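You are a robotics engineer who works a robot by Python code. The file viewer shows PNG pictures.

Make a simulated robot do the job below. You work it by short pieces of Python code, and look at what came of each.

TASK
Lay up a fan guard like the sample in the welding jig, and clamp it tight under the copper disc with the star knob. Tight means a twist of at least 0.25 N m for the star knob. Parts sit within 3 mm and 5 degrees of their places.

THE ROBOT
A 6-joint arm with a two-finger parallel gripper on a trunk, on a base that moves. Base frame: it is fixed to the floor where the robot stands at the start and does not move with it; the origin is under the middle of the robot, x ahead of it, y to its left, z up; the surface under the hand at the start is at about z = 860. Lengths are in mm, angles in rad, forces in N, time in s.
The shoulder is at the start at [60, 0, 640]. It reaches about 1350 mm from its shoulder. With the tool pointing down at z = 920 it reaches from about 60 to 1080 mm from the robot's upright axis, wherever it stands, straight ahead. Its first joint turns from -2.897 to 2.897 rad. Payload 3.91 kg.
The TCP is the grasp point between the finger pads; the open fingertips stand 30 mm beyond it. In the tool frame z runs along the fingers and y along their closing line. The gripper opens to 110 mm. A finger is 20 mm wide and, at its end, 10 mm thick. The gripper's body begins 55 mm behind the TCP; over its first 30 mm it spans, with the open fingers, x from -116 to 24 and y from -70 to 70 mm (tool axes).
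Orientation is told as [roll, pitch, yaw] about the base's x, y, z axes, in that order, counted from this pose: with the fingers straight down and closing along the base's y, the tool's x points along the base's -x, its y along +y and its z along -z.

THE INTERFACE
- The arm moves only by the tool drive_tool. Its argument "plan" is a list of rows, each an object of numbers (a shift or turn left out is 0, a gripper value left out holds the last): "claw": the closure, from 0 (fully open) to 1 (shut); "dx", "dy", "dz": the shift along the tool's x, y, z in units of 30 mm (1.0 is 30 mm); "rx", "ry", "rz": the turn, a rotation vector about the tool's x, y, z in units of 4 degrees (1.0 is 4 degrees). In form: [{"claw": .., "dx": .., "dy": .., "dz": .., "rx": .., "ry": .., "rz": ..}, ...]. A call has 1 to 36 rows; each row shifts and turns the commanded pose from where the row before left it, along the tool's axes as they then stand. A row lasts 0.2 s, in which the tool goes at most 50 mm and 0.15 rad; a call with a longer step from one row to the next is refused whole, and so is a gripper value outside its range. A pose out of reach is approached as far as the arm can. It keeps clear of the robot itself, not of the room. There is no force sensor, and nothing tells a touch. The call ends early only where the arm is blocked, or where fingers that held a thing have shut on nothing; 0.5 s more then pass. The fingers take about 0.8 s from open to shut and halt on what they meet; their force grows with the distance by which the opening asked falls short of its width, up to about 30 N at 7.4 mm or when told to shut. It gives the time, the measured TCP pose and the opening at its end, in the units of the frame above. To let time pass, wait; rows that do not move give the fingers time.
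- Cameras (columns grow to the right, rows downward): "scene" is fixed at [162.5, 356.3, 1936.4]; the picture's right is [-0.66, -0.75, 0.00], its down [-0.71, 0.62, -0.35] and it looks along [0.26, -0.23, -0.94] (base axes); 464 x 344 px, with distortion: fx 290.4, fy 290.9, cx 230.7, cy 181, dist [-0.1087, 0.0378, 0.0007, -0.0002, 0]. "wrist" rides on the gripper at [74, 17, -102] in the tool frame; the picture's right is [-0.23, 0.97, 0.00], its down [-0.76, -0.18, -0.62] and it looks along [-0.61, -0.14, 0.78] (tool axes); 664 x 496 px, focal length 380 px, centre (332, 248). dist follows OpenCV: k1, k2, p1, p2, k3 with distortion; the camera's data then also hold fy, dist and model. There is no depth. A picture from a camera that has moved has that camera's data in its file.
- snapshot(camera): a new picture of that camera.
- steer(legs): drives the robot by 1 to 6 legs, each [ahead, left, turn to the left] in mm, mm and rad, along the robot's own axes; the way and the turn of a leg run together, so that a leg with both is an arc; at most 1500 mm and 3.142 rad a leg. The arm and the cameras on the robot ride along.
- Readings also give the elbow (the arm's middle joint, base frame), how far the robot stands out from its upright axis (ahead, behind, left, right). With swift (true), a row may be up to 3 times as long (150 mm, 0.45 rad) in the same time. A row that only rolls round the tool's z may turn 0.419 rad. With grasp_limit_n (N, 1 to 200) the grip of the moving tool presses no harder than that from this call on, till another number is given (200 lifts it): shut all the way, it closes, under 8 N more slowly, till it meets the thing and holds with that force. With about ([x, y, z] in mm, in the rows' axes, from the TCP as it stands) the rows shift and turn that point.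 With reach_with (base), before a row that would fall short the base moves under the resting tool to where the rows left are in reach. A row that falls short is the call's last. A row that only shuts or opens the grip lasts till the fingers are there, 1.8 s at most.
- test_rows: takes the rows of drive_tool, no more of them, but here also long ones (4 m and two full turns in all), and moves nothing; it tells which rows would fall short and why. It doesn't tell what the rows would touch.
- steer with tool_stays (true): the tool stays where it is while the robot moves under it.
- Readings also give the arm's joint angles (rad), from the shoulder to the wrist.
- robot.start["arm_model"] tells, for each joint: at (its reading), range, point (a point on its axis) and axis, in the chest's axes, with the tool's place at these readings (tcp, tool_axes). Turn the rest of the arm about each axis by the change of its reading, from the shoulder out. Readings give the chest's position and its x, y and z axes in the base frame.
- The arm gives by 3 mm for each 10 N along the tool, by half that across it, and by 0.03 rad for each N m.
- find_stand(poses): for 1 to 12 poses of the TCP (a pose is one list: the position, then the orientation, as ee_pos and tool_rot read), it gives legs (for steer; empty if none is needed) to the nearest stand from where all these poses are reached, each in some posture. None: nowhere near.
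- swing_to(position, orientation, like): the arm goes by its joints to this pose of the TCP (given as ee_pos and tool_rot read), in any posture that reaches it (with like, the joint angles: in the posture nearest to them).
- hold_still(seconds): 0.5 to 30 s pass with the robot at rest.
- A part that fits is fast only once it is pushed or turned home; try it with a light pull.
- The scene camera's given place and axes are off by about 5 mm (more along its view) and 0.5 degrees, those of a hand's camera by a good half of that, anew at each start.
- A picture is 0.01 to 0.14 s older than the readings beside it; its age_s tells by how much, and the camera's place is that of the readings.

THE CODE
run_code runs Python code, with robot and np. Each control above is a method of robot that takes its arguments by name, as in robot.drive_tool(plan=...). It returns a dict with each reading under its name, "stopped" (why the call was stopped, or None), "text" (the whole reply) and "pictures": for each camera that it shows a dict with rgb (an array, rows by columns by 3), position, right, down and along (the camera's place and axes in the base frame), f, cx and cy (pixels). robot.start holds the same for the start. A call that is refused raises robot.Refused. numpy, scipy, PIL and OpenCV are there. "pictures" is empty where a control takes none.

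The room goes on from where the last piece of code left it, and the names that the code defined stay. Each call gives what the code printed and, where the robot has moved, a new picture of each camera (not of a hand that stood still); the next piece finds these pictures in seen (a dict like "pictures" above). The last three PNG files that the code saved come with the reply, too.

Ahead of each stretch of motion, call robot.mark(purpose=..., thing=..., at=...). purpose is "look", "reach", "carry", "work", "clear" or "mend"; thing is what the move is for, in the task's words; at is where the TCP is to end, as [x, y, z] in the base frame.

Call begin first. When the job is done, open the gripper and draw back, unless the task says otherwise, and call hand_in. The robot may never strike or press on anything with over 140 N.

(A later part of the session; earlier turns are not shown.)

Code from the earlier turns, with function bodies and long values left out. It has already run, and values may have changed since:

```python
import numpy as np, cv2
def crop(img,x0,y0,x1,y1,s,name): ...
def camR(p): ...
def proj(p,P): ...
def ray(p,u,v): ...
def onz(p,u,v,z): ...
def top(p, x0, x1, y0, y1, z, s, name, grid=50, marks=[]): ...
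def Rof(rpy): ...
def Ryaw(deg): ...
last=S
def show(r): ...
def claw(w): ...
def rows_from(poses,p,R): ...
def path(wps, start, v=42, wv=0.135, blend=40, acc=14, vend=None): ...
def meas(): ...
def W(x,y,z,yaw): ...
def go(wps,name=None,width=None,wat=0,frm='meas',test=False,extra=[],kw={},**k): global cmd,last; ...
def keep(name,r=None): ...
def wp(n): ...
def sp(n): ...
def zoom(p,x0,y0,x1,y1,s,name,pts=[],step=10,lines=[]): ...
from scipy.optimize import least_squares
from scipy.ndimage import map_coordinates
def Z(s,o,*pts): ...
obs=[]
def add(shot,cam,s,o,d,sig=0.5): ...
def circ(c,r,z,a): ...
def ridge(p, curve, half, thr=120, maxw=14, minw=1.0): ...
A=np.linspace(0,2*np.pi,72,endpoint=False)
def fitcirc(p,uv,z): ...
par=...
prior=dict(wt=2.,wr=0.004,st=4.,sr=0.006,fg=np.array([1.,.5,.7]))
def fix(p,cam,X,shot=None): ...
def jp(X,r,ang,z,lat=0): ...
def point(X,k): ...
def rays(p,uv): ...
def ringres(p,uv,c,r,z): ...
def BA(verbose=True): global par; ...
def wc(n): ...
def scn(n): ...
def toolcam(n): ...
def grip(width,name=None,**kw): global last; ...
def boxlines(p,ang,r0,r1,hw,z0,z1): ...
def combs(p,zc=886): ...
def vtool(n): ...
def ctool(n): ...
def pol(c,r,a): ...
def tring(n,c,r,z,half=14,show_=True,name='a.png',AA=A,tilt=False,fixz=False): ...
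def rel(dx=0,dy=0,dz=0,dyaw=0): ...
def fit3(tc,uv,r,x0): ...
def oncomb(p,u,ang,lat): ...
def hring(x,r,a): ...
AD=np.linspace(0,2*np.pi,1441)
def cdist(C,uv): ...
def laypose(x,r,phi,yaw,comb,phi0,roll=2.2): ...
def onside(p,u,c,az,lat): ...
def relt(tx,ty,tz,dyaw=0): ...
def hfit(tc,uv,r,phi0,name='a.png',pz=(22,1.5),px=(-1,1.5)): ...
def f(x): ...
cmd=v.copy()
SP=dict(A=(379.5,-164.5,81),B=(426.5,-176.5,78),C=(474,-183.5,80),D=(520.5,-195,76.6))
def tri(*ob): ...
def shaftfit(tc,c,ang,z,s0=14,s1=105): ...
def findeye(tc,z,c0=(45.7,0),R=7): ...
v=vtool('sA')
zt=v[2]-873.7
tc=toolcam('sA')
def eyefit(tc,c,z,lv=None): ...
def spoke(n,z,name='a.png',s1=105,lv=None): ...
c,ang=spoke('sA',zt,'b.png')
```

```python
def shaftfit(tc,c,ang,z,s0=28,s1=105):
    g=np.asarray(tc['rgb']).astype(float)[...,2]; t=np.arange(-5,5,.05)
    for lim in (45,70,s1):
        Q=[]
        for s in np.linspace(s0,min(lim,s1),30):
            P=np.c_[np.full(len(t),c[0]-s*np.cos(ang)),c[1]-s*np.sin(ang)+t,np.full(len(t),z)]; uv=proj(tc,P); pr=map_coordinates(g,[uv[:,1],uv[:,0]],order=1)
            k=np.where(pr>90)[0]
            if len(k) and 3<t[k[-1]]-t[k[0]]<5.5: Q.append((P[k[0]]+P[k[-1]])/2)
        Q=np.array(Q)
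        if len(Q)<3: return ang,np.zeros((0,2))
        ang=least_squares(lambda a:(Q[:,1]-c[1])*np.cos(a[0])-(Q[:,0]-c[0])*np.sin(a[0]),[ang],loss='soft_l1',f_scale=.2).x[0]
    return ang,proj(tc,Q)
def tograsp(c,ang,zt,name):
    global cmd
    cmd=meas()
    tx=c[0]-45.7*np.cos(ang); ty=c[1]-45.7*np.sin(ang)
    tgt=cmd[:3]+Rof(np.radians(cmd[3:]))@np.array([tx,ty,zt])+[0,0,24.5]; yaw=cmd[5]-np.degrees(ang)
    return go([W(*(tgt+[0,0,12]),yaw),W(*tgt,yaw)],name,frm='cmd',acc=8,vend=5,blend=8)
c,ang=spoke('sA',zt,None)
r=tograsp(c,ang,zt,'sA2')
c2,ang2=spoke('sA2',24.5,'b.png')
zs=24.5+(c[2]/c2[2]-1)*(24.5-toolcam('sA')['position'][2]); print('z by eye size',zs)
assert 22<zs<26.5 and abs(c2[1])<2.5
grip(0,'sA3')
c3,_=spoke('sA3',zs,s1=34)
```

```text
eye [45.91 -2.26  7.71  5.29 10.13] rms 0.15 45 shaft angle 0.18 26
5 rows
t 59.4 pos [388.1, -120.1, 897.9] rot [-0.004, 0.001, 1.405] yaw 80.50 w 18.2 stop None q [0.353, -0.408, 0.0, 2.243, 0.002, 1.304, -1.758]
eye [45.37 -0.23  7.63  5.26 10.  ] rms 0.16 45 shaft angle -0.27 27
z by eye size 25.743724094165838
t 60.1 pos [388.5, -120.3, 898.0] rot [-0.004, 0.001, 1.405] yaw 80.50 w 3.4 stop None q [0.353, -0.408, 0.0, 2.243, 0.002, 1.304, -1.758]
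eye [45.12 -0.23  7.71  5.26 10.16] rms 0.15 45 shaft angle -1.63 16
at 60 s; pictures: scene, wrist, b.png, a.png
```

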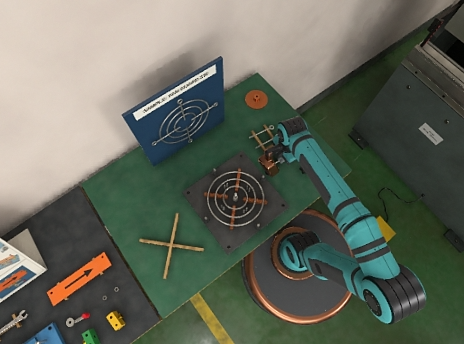

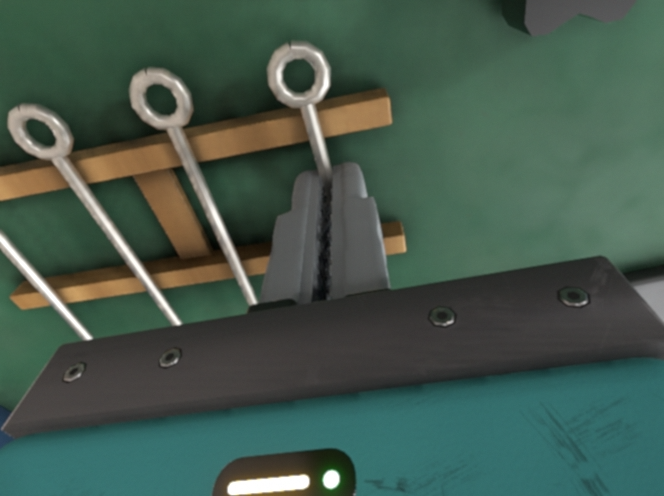

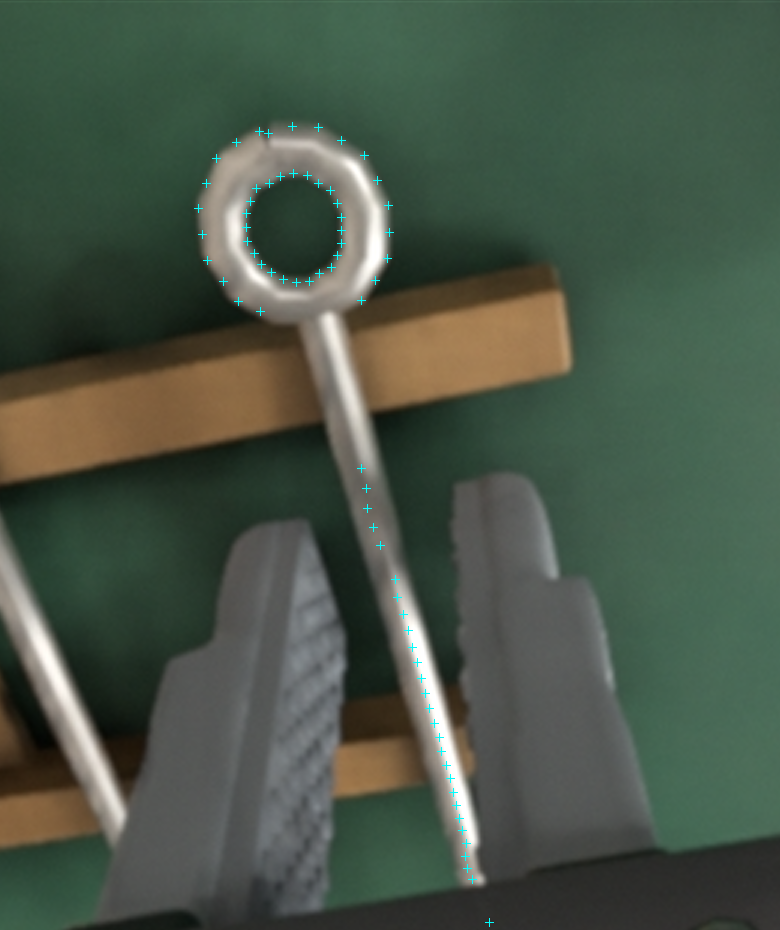

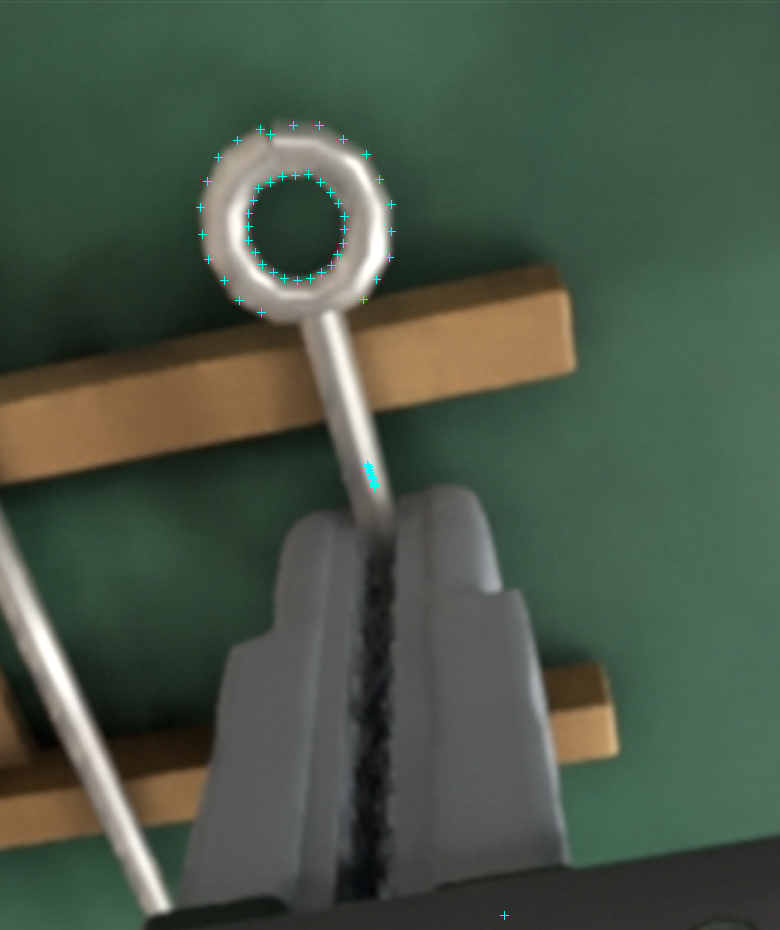

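```python
def spokepose(k,c,zs,zsp):
    yaw={2:0,1:-90,0:180,3:90}[k]+par['jig'][2]
    E=jp(par,par['post'][0],90*k,zsp); return W(*(E-Ryaw(yaw)@np.array([c[0],c[1],zs])),yaw)
def jigpts(): return [('post',k) for k in range(4)]+[('pin',k,s) for k in range(4) for s in(-1,1)]+[('stud',),('collar',)]+[('screw',k) for k in range(4)]
def overlay(n,name='a.png',box=(0,0,664,360),s=2):
    zoom(wp(n),*box,s,name,pts=proj(wc(n),[point(par,k) for k in jigpts()]))
h=spokepose(2,(45.3,-.1),24.7,912); fin=spokepose(2,(45.3,-.1),24.7,892.3)
robot.mark(purpose='carry',thing='first spoke',at=fin[:3])
m=meas()
r=go([W(m[0],m[1],972,m[5]),W(h[0],h[1],975,h[5]),h],'hA',blend=25,vend=8)
zoom(wp('hA'),0,0,664,360,2,'a.png')
zoom(wp('hA'),240,10,360,130,8,'b.png')
```

```text
17 rows
t 64.1 pos [296.3, 135.3, 938.5] rot [0.002, 0.003, -0.066] yaw -3.78 w 3.4 stop None q [-0.522, -0.562, 0.0, 2.258, 0.003, 1.447, 0.588]
at 64 s; pictures: scene, wrist, a.png, b.png
```

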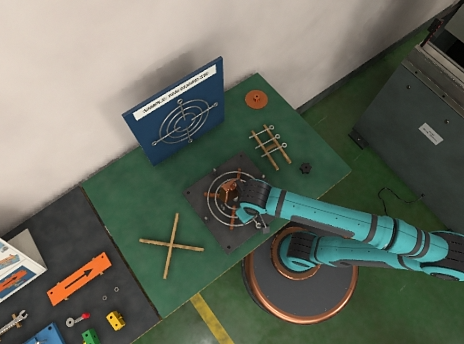

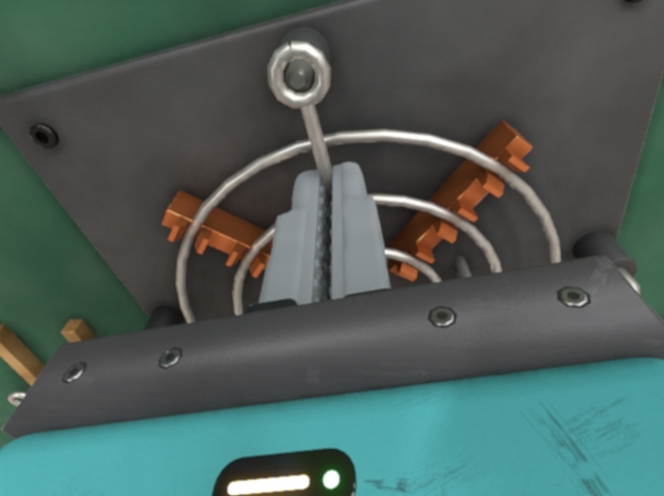

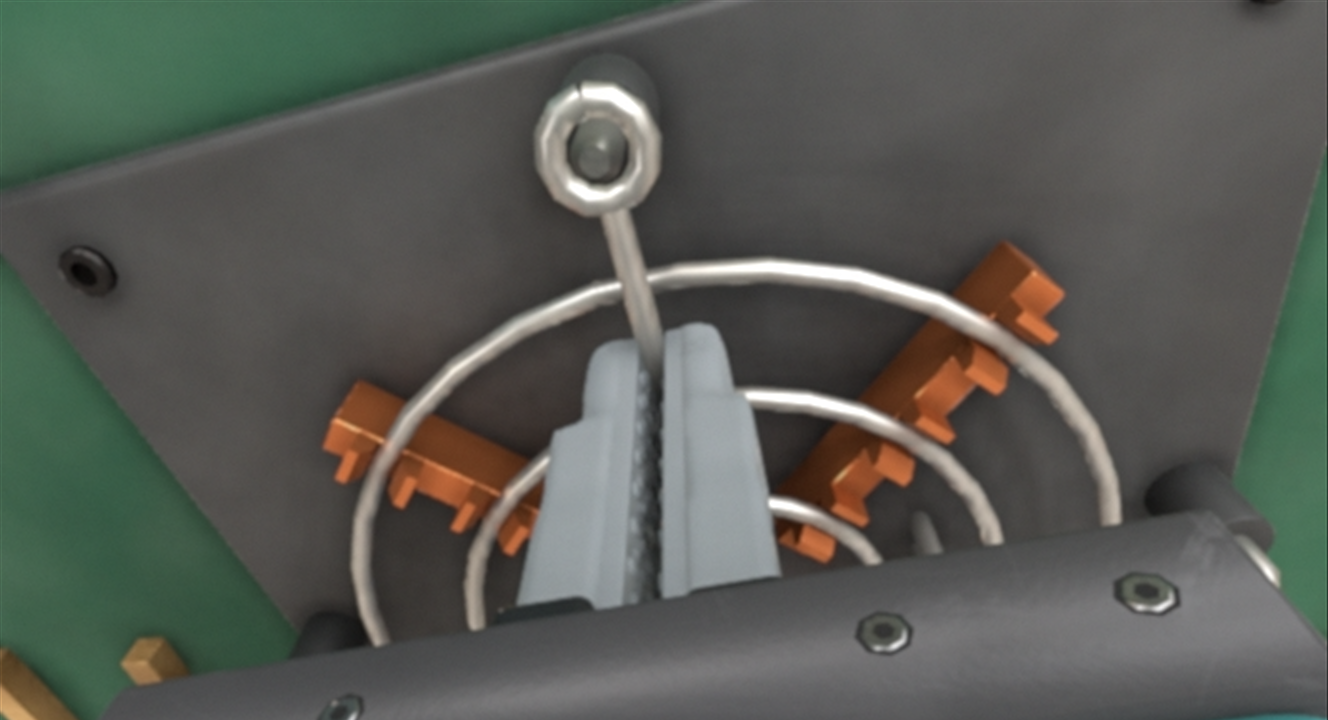

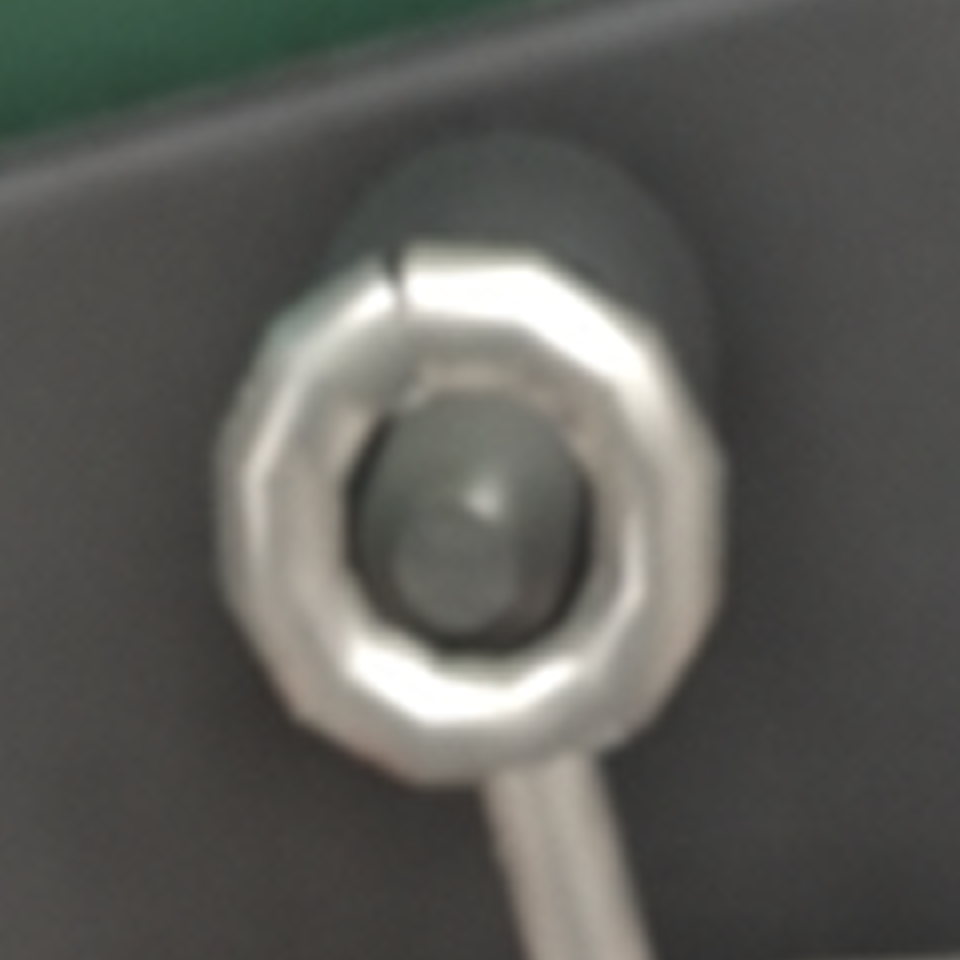

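```python
_point=point
def point(X,k):
    if k[0]=='comb': return jp(X,X['comb'][0] if k[3] else X['comb'][1],k[1],X['comb'][2],k[2]*5)
    return _point(X,k)
par['comb']=np.array([120,30,886.])
add('hA','wrist',8,(240,10),{('post',2):(455,572)},0.3)
add('hA','wrist',2,(0,0),{('screw',2):(87,273),('comb',135,1,1):(1036,268),('comb',135,-1,1):(1064,295),('comb',225,-1,1):(336,418),('comb',225,1,1):(323,441)})
add('j1','wrist',9,(380,90),{('comb',225,1,1):(805,160),('comb',225,-1,1):(880,232)})
add('p1','wrist',5,(370,0),{('comb',225,1,0):(75,580),('comb',225,-1,0):(138,672)})
add('p3d','wrist',2,(0,0),{('comb',225,1,1):(660,195),('comb',225,-1,1):(689,245),('stud',):(36,686),('collar',):(182,505),('pin',3,1):(66,246),('pin',3,-1):(154,269)})
BA()
print(vtool('hA').round(2),meas())
tc=toolcam('hA'); print('eye',onz(tc,298.75,75,24.7))
overlay('hA')
zoom(wp('p1'),560,155,660,240,9,'b.png',lines=[proj(wc('p1'),circ(point(par,('post',2)),r_,z_,AD[::20])) for r_,z_ in((10,890),(4.5,890),(4.5,900),(2.5,905))])
```

```text
wt [ 2.42  1.01 -3.43] +- [0.29 0.53 0.99]
wr [-0.0031  0.0101  0.0007] +- [0.0011 0.0014 0.0015]
st [ 2.01 -2.71 -3.  ] +- [3.3  3.46 2.15]
sr [ 0.0059 -0.0054  0.0008] +- [0.0031 0.003  0.0018]
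jig [386.98 127.46  -4.07] +- [0.29 0.41 0.1 ]
post [134.67 907.38] +- [0.26 1.07]
seat [892.04] +- [1.1]
pin [ 59.77   6.29 904.77] +- [0.12 0.04 1.06]
stud [941.91] +- [1.06]
collar [894.73] +- [1.08]
screw [183.8  870.12] +- [0.38 1.13]
rc [410.41 419.68 410.27 419.86 410.35 420.  ] +- [0.43 0.66 0.43 0.66 0.44 0.67]
rr [ 44.86  74.83 104.78] +- [0.12 0.19 0.27]
rz [875.88] +- [1.19]
fg [-0.22  0.62  0.46] +- [0.24 0.34 0.72]
pt_eye1 [ 522.59 -196.53  873.4 ] +- [1.39 1.17 4.48]
pt_hub [ 673.15 -251.22  884.67] +- [2.82 1.38 5.24]
nt_j1 [ 0.23  0.11 -0.6 ] +- [0.43 0.43 0.45]
nt_j2 [-0.29 -0.31 -0.26] +- [0.39 0.37 0.38]
nt_r1 [-0.36  0.37  0.04] +- [0.43 0.39 0.42]
nt_start [-0.01 -0.01  0.01] +- [0.58 0.6  0.6 ]
nt_p1 [0.32 0.48 0.15] +- [0.29 0.31 0.31]
nt_g1 [ 0.26 -0.56 -0.21] +- [0.41 0.42 0.35]
nt_p1b [-0.63  1.1  -0.7 ] +- [0.3  0.3  0.36]
nt_g2a [-0.27 -0.33  0.37] +- [0.41 0.4  0.39]
nt_p2a [ 0.96 -1.52  0.8 ] +- [0.43 0.44 0.44]
nt_p2b [0.52 0.1  0.44] +- [0.33 0.3  0.33]
nt_p3a [ 0.59  0.03 -0.13] +- [0.48 0.44 0.49]
nt_p3c [-0.44  0.12 -0.91] +- [0.37 0.34 0.37]
comb [119.67  30.04 887.49] +- [0.25 0.18 1.09]
nt_hA [-1.12  0.26  0.25] +- [0.56 0.51 0.38]
nt_p3d [ 0.14 -0.08  0.57] +- [0.34 0.33 0.35]
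rms 1.0556812153778359 [('j1', 'wrist', ('seat', 3), array([0.3, 2.6])), ('p1', 'wrist', ('pin', 0, 1), array([ 2.2, -0.6])), ('p1', 'wrist', ('pin', 3, -1), array([-0.3, -2.3])), ('p1', 'wrist', ('screw', 0), array([1.8, 2.1])), ('p2a', 'wrist', ('pin', 3, 1), array([-1.9, -2.9])), ('p2b', 'wrist', ('seat', 2), array([-0.1,  3.6])), ('p2b', 'wrist', ('collar',), array([ 2.7, -0.8])), ('p2b', 'wrist', ('pin', 0, -1), array([-2. ,  4.9])), ('p3c', 'scene', ('stud',), array([-0.2, -2.8])), ('hA', 'wrist', ('comb', 135, 1, 1), array([-3. ,  2.5])), ('hA', 'wrist', ('comb', 225, 1, 1), array([0.3, 5.7]))]
[296.35 135.9  937.37   0.11   0.19  -3.97] [296.3        135.3        938.5          0.11459156   0.17188734  -3.78152145]
eye [46.51610548 -0.04288814 24.7       ]
at 64 s; pictures: a.png, b.png
```

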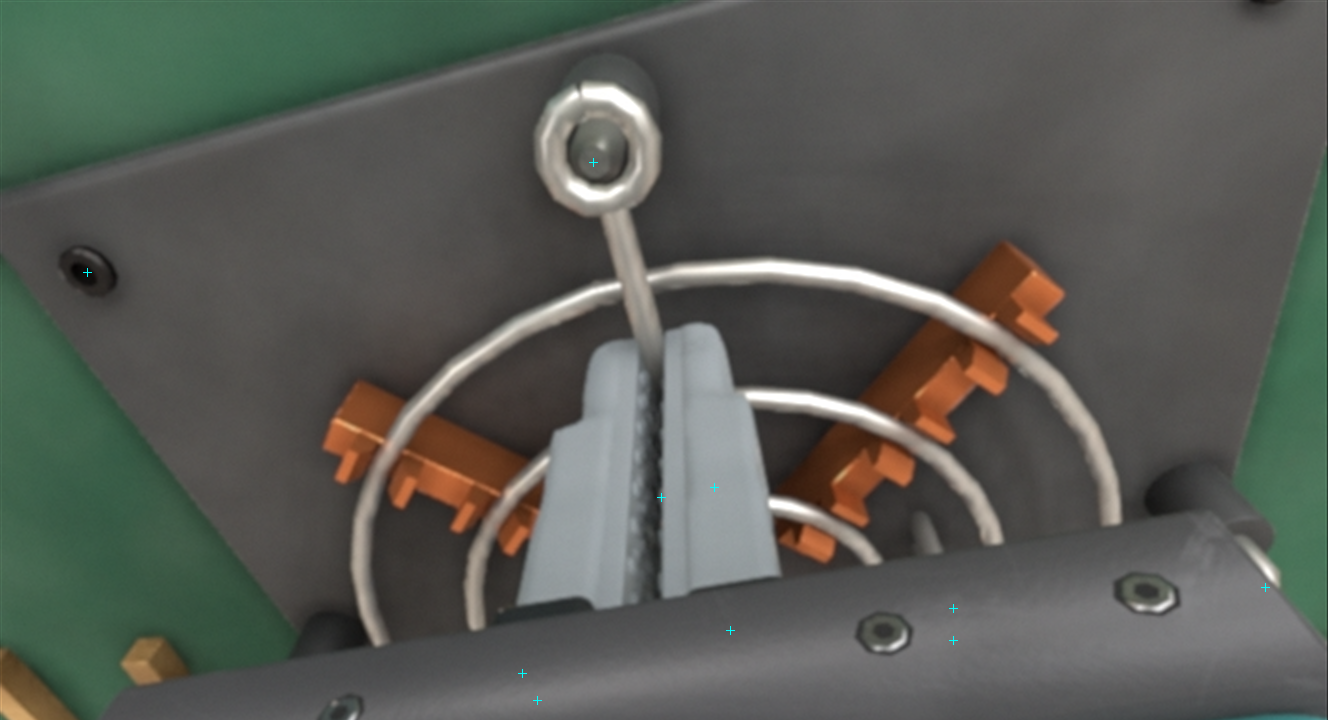

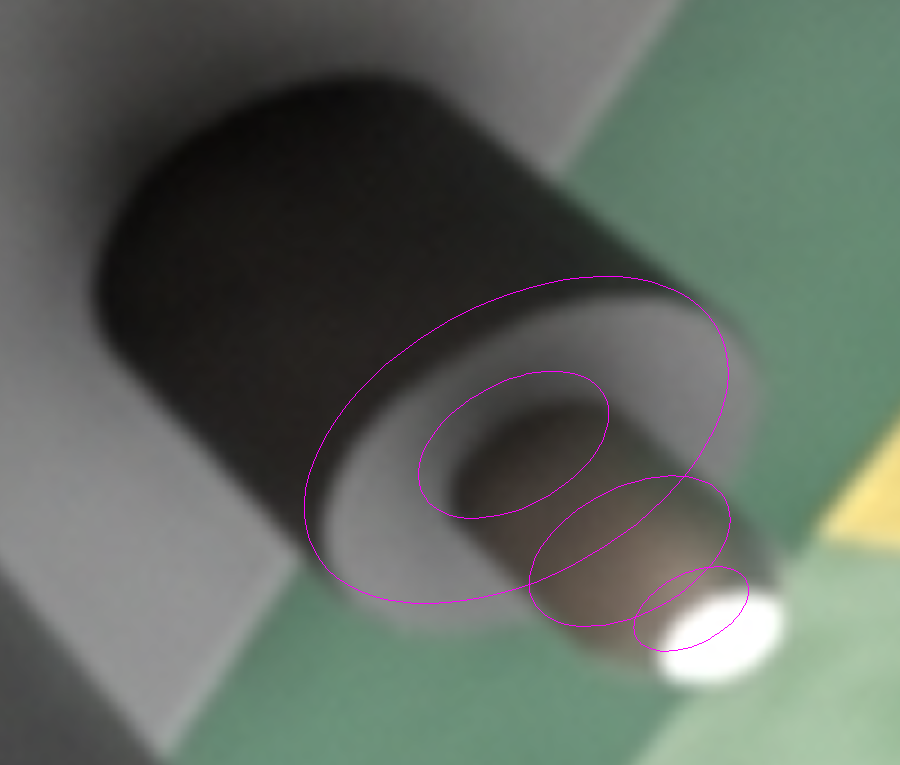

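```python
def eyez(n,z0=23):
    tc=toolcam(n); c,e,uv=eyefit(tc,findeye(tc,z0),z0); cz=tc['position'][2]
    return cz+(z0-cz)*EYE_R/c[2],c
v=vtool('sA'); cA,_=spoke('sA',v[2]-par['rz'][0],None); v2=vtool('sA2'); cB,_=spoke('sA2',v2[2]-par['rz'][0],None)
EYE_R=(cA[2]+cB[2])/2; print(EYE_R,eyez('sA2')[0],eyez('sA3')[0],v2[2]-par['rz'][0])
zs=(eyez('sA2')[0]+eyez('sA3')[0])/2
def setspoke(n,k,eyeuv,zs,name):
    global cmd
    c=onz(toolcam(n),*eyeuv,zs); cmd=vtool(n)
    a=spokepose(k,c,zs,par['post'][1]+2); b=spokepose(k,c,zs,par['seat'][0]+2.3)
    print('from',cmd.round(2),'to',np.round(b,2))
    return go([a,b],name,frm='cmd',v=6,acc=4,vend=3,blend=2)
r=setspoke('hA',2,(298.75,75),zs,'hA2')
zoom(wp('hA2'),240,10,360,130,8,'b.png')
```

```text
eye [47.2  -1.99  7.69  5.27 10.1 ] rms 0.14 45 shaft angle 0.2 26
eye [46.46 -0.1   7.67  5.29 10.05] rms 0.16 45 shaft angle -0.27 27
7.677245993706473 23.437113082189583 23.421561543995594 23.31520198712883
from [296.35 135.9  937.37   0.11   0.19  -3.97] to [299.31 133.55 917.77   0.     0.    -4.07]
5 rows
t 65.2 pos [297.8, 134.6, 921.2] rot [0.0, -0.003, -0.068] yaw -3.90 w 3.4 stop None q [-0.513, -0.559, 0.0, 2.286, -0.002, 1.412, 0.581]
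at 65 s; pictures: scene, wrist, b.png
```

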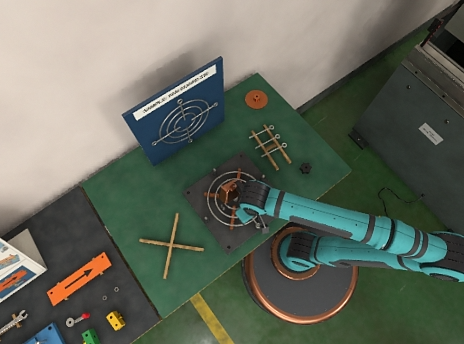

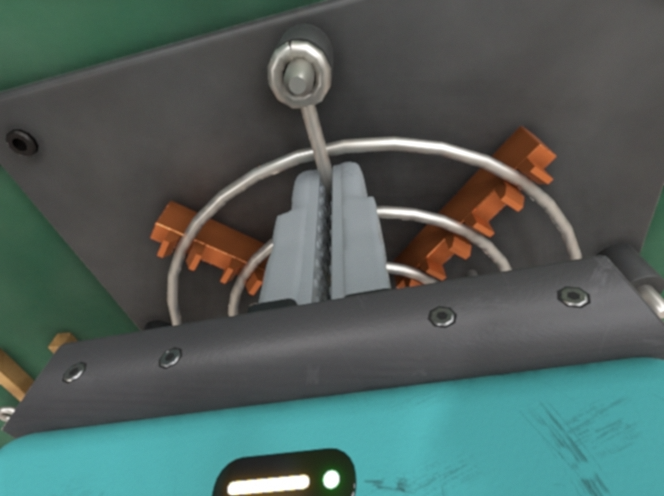

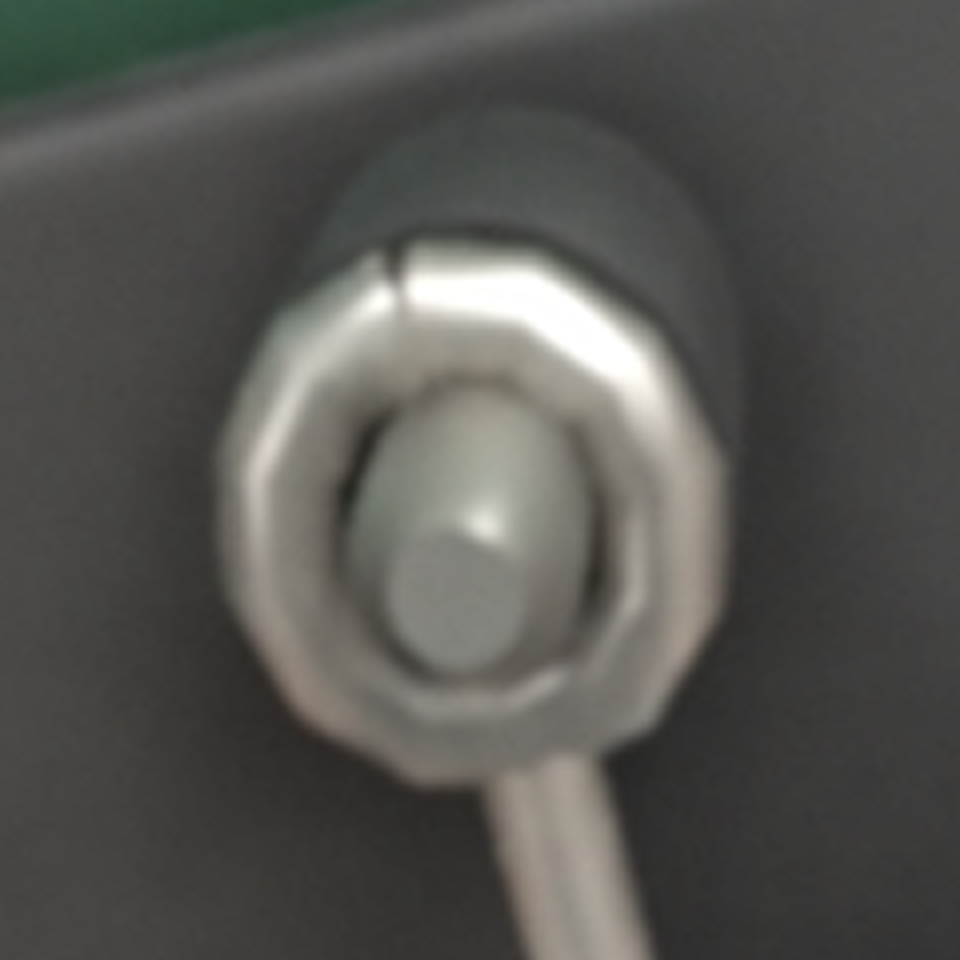

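```python
def local(n,d,verbose=True):
    # pose of one shot from jig points, the model held fixed
    keys=list(d); uv=np.array([d[k] for k in keys],float); P=np.array([point(par,k) for k in keys])
    sg=np.array([.3 if k[0]=='post' else .8 for k in keys])[:,None]
    def f(x):
        X=dict(par); X['nt_'+n]=x[:3]; X['nr_'+n]=x[3:]
        return np.r_[((proj(fix(wp(n),'wrist',X,n),P)-uv)/sg).ravel(),x[:3]/1.0,x[3:]/.002]
    s=least_squares(f,np.zeros(6),x_scale=[1,1,1,.001,.001,.001],loss='soft_l1',f_scale=2); par['nt_'+n]=s.x[:3]; par['nr_'+n]=s.x[3:]
    prior['nt_'+n]=.6; prior['nr_'+n]=.0015
    for k,u in zip(keys,uv): obs.append((n,'wrist',k,u,.3 if k[0]=='post' else .8))
    if verbose: print(n,vtool(n).round(2),'res',s.fun.round(1))
local('hA2',{('post',2):Z(8,(240,10),(457,598))[0],('screw',2):(21.5,142),('comb',135,1,1):(541,141),('comb',135,-1,1):(556,156),('comb',225,-1,1):(157,222),('comb',225,1,1):(150,237)})
overlay('hA2')
```

```text
hA2 [298.92 133.4  921.23   0.01  -0.2   -4.03] res [ 0.2 -0.6 -0.4  1.1 -2.2  2.2  0.7 -0.5 -0.3 -0.3  0.9 -0.1 -0.4  0.1 -0.8  0.2  0.5  0.1]
at 65 s; pictures: a.png
```

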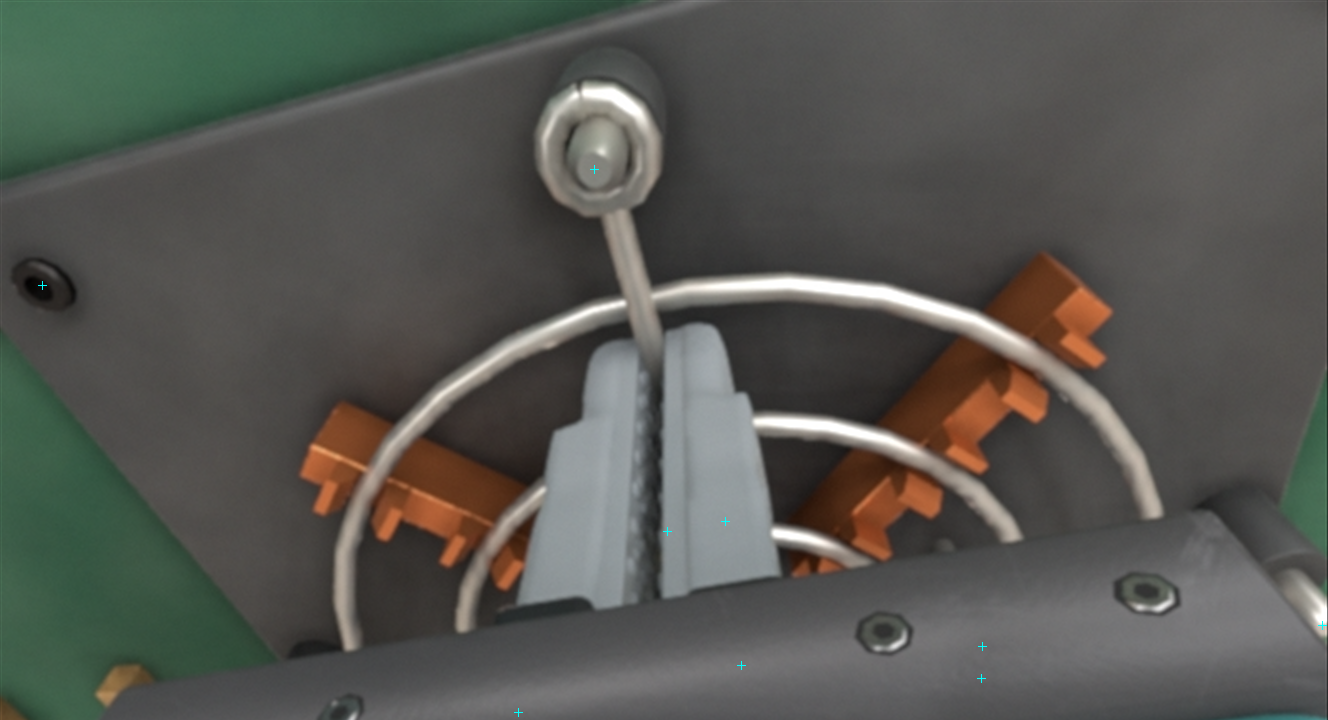

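```python
zoom(wp('sA'),335,250,375,280,20,'a.png'); 
for z in (868,870,872,874,876):
    a=np.linalg.norm(onz(wc('start'),423.2,18.8,z)-onz(wc('start'),529.6,18.5,z))
    b=np.linalg.norm(onz(wc('sA'),298.7,55.4,z)-onz(wc('sA'),354,268.5,z))
    c_=np.linalg.norm(onz(wc('sA'),298.5,55,z)-onz(wc('sA'),74,104,z))
    d_=np.linalg.norm(onz(wc('sA'),354,268.5,z)-onz(wc('sA'),104.5,301.5,z))
    # rail spacing
    def dist(p,a1,a2,b1): 
        A1,A2,B1=[onz(p,*u,z-2)[:2] for u in(a1,a2,b1)]; t=(A2-A1)/np.linalg.norm(A2-A1); e=B1-A1; return abs(e[0]*t[1]-e[1]*t[0])
    print(z,'len start %.2f sA %.2f  eyeA-C %.2f tipA-D %.2f'%(a,b,c_,d_),'rails sA %.2f'%dist(wc('sA'),(20,169.5),(377,97.5),(45,272.5)),'start %.2f'%np.linalg.norm(onz(wc('start'),438,48,z-2)-onz(wc('start'),492.8,45.5,z-2)),
      'rail length sA3 %.1f'%np.linalg.norm(onz(wc('sA3'),22,309,z-2)-onz(wc('sA3'),406,250.5,z-2)))
zoom(wp('sA3'),0,200,430,330,3,'b.png',pts=[(22,309),(406,250.5)])
top(scn('start'),340,580,-220,-40,872,4,'c.png',grid=20);
```

```text
868 len start 112.84 sA 115.60  eyeA-C 99.26 tipA-D 157.82 rails sA 62.00 start 60.33 rail length sA3 207.1
870 len start 112.36 sA 114.21  eyeA-C 98.06 tipA-D 155.92 rails sA 61.27 start 60.07 rail length sA3 204.2
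872 len start 111.88 sA 112.82  eyeA-C 96.87 tipA-D 154.02 rails sA 60.53 start 59.82 rail length sA3 201.2
874 len start 111.40 sA 111.43  eyeA-C 95.67 tipA-D 152.12 rails sA 59.79 start 59.56 rail length sA3 198.2
876 len start 110.92 sA 110.04  eyeA-C 94.48 tipA-D 150.22 rails sA 59.06 start 59.30 rail length sA3 195.2
at 65 s; pictures: a.png, b.png, c.png
```

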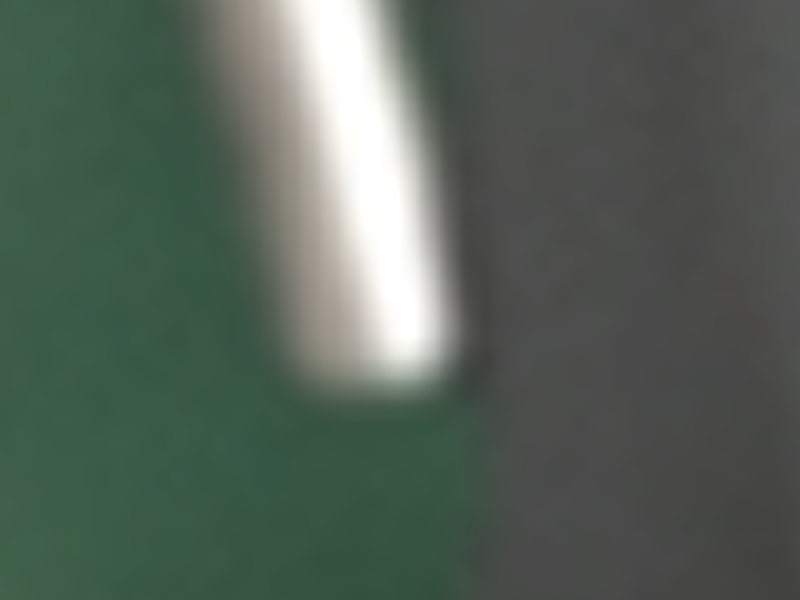

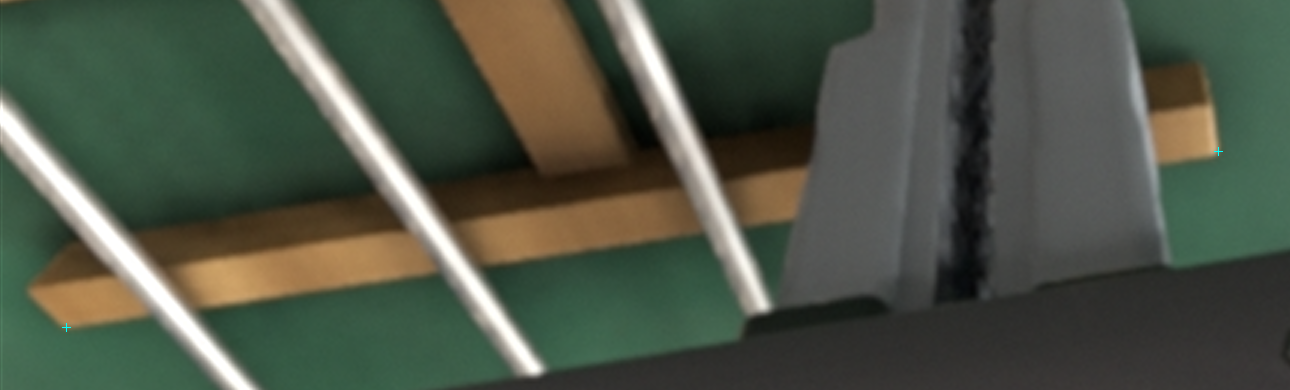

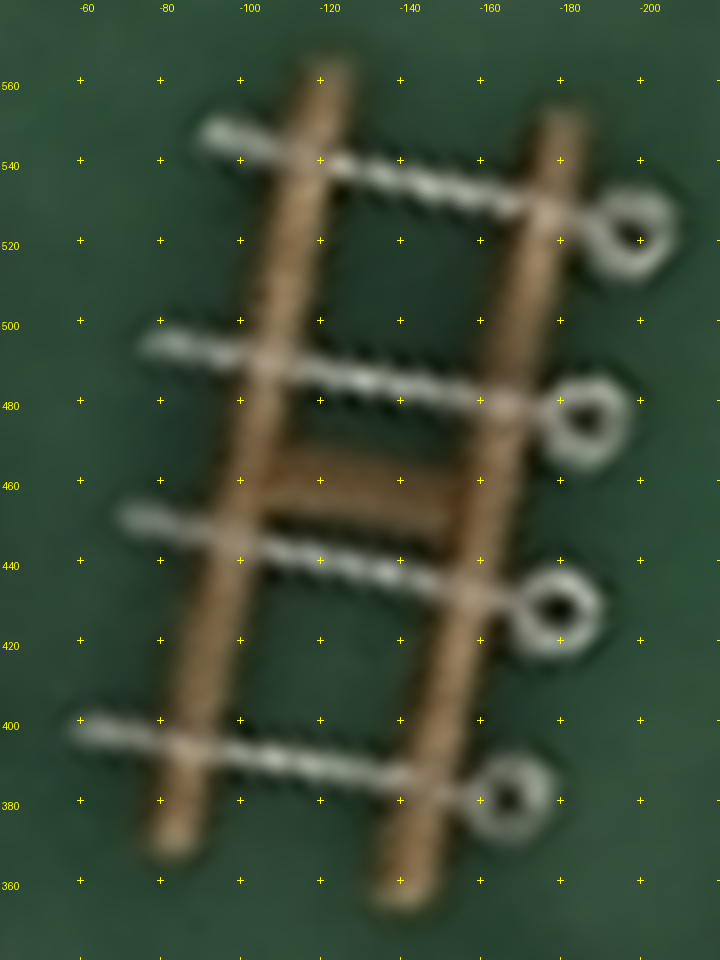

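```python
robot.mark(purpose='clear',thing='first spoke',at=[298,134,972])
grip(16,'hA3')
zoom(wp('hA3'),140,0,560,330,3,'a.png')
```

```text
t 65.7 pos [299.7, 133.0, 918.2] rot [0.0, -0.001, -0.068] yaw -3.90 w 15.7 stop None q [-0.511, -0.557, 0.0, 2.293, 0.0, 1.405, 0.579]
at 66 s; pictures: scene, wrist, a.png
```

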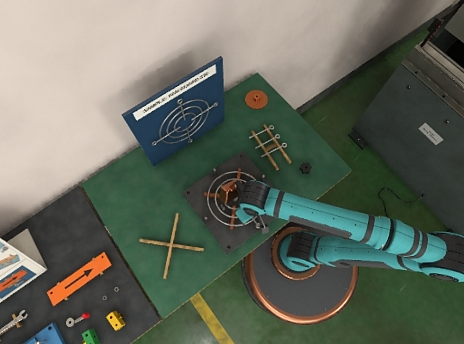

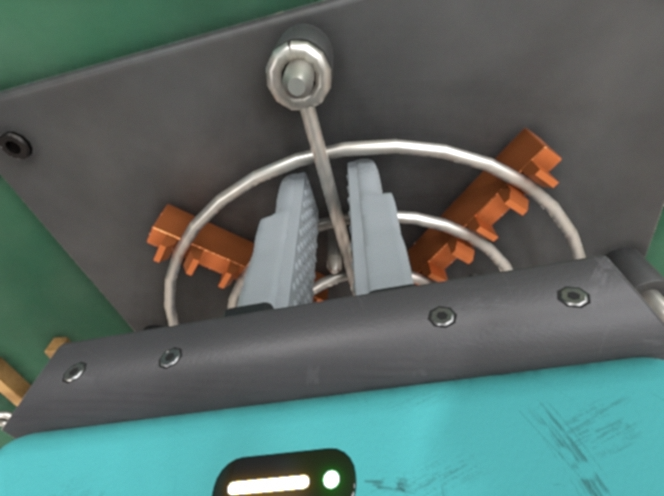

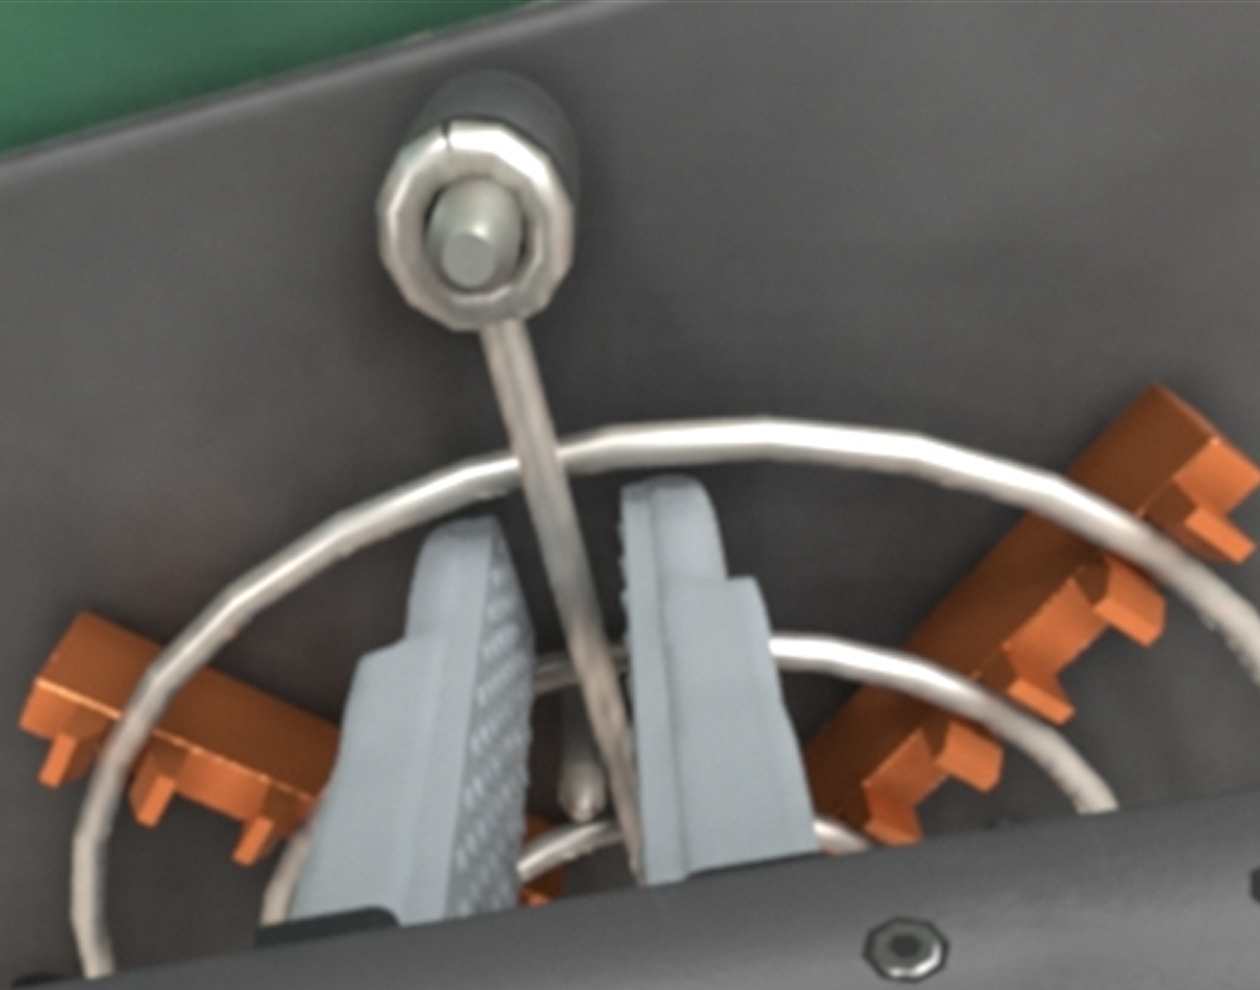

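```python
ZR=872.4; EYE_R=7.88
def wspoke(n,e,t):
    E=onz(wc(n),*e,ZR); T=onz(wc(n),*t,ZR); return (E[0],E[1],np.degrees(np.arctan2(T[1]-E[1],T[0]-E[0])))
SP['B']=wspoke('sA',(179.5,74.7),(246.5,245)); SP['C']=wspoke('sA',(74,104),(189.5,291.5)); print(SP)
def hoverspoke(key,word):
    g=pol(SP[key],45.5,SP[key][2]); yaw=SP[key][2]
    robot.mark(purpose='reach',thing=word+' spoke',at=[*g,ZR+25])
    r=go([W(cmd[0],cmd[1],985,cmd[5]),W(*g,972,yaw),W(*g,925,yaw)],'s'+key,frm='cmd',blend=25,vend=9)
    z,c=eyez('s'+key,52); zt=(z+vtool('s'+key)[2]-ZR)/2; print('z',z,vtool('s'+key)[2]-ZR)
    c,ang=spoke('s'+key,zt,'b.png'); return c,ang,zt
c,ang,zt=hoverspoke('B','second')
zoom(sp('sB'),180,140,290,250,8,'a.png')
```

```text
{'A': (379.5, -164.5, 81), 'B': (np.float64(427.61887623964464), np.float64(-176.5467029360405), np.float64(77.2721337789639)), 'C': (np.float64(475.3946166791642), np.float64(-183.88992887860164), np.float64(79.30519428512325)), 'D': (520.5, -195, 76.6)}
17 rows
t 69.5 pos [436.7, -133.4, 925.5] rot [0.0, 0.0, 1.352] yaw 77.46 w 15.7 stop None q [0.34, -0.323, 0.0, 2.133, 0.0, 1.332, -1.691]
z 54.39324661791015 52.49782358798029
eye [44.34 -0.28  7.84  5.42 10.25] rms 0.19 45 shaft angle -0.52 20
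at 70 s; pictures: scene, wrist, b.png, a.png
```

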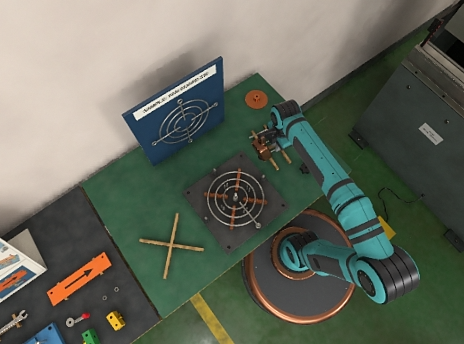

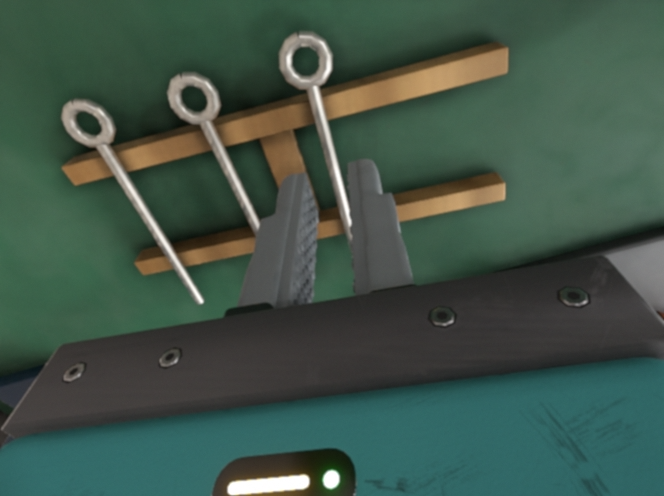

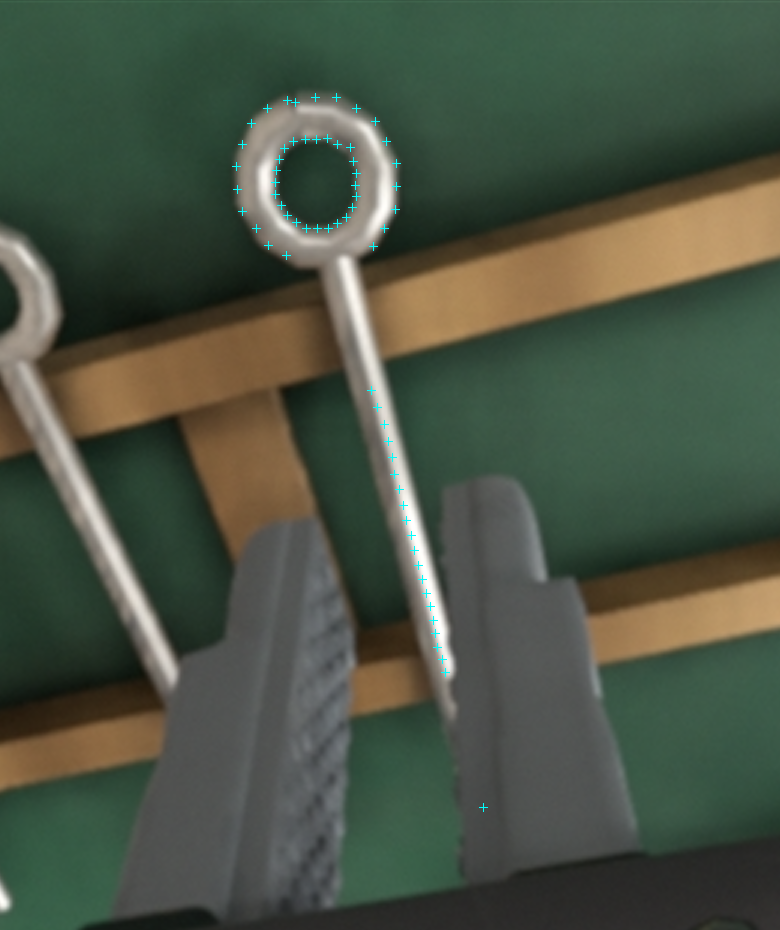

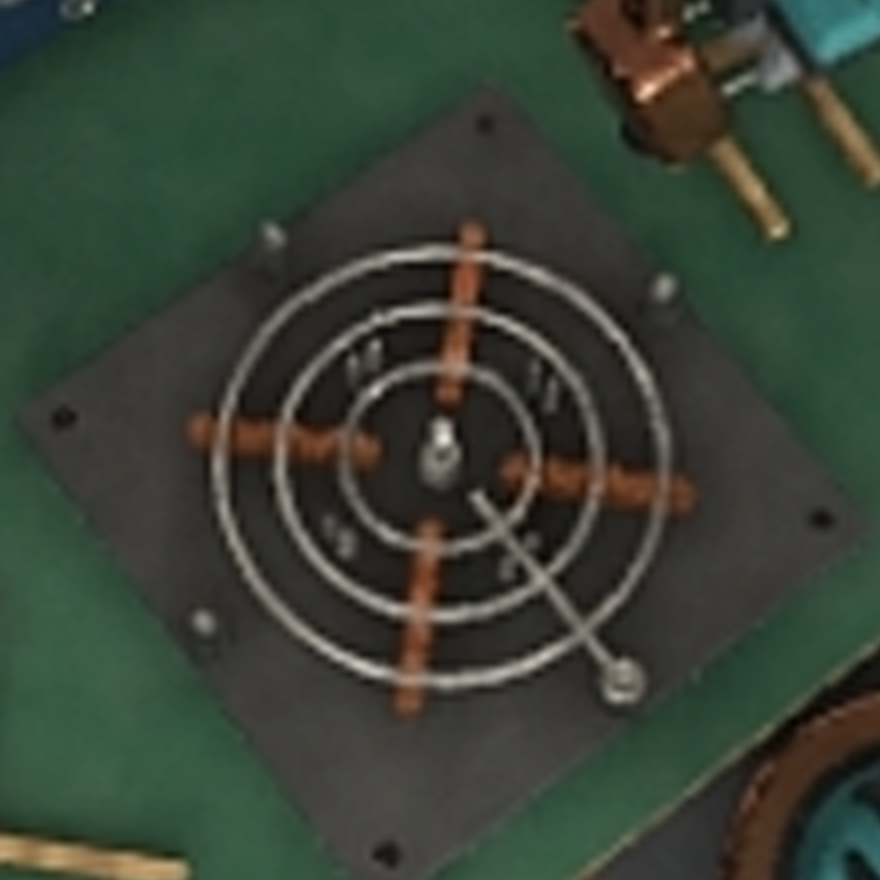

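```python
def takespoke(key,word,k,c,ang,zt):
    global cmd
    ang=ang+np.radians(.3)
    tx=c[0]-45.5*np.cos(ang); ty=c[1]-45.5*np.sin(ang)
    tgt=cmd[:3]+Rof(last['tool_rot'])@np.array([tx,ty,zt])+[0,0,25]; yaw=cmd[5]-np.degrees(ang)
    go([W(*(tgt+[0,0,12]),yaw),W(*tgt,yaw)],frm='cmd',acc=8,vend=5,blend=8)
    grip(0,'s'+key+'3'); assert 2.5<last['gripper_width']<5
    zs,_=eyez('s'+key+'3',25); c3,_=spoke('s'+key+'3',zs,None,s1=34); print('zs',zs)
    assert 22.5<zs<27.5 and abs(c3[1])<1.5
    h=spokepose(k,c3,zs,par['post'][1]+7); fin=spokepose(k,c3,zs,par['seat'][0]+2.3)
    robot.mark(purpose='carry',thing=word+' spoke',at=fin[:3])
    zc={1:985,0:972,3:962}[k]
    go([W(cmd[0],cmd[1],zc-8,cmd[5]),W(h[0],h[1],zc,h[5]),h],'h'+key,frm='cmd',blend=25,vend=8,wv=.145)
    overlay('h'+key); zoom(wp('h'+key),240,10,360,130,8,'b.png')
    return zs
zs=takespoke('B','second',1,c,ang,zt)
```

```text
4 rows
t 70.7 pos [438.9, -131.9, 896.4] rot [0.0, 0.0, 1.352] yaw 77.46 w 15.7 stop None q [0.337, -0.311, 0.0, 2.178, 0.0, 1.274, -1.686]
t 71.3 pos [439.0, -131.6, 896.6] rot [0.002, 0.0, 1.352] yaw 77.46 w 3.7 stop None q [0.335, -0.311, 0.0, 2.178, 0.0, 1.274, -1.686]
eye [45.97 -0.22  7.88  5.42 10.34] rms 0.16 45 shaft angle -0.53 23
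zs 23.7527533167562
27 rows
t 77.3 pos [393.7, 216.4, 937.9] rot [0.003, -0.001, -1.641] yaw -94.02 w 3.7 stop None q [-0.576, -0.33, 0.0, 2.115, -0.003, 1.353, 2.217]
at 77 s; pictures: scene, wrist, a.png, b.png
```

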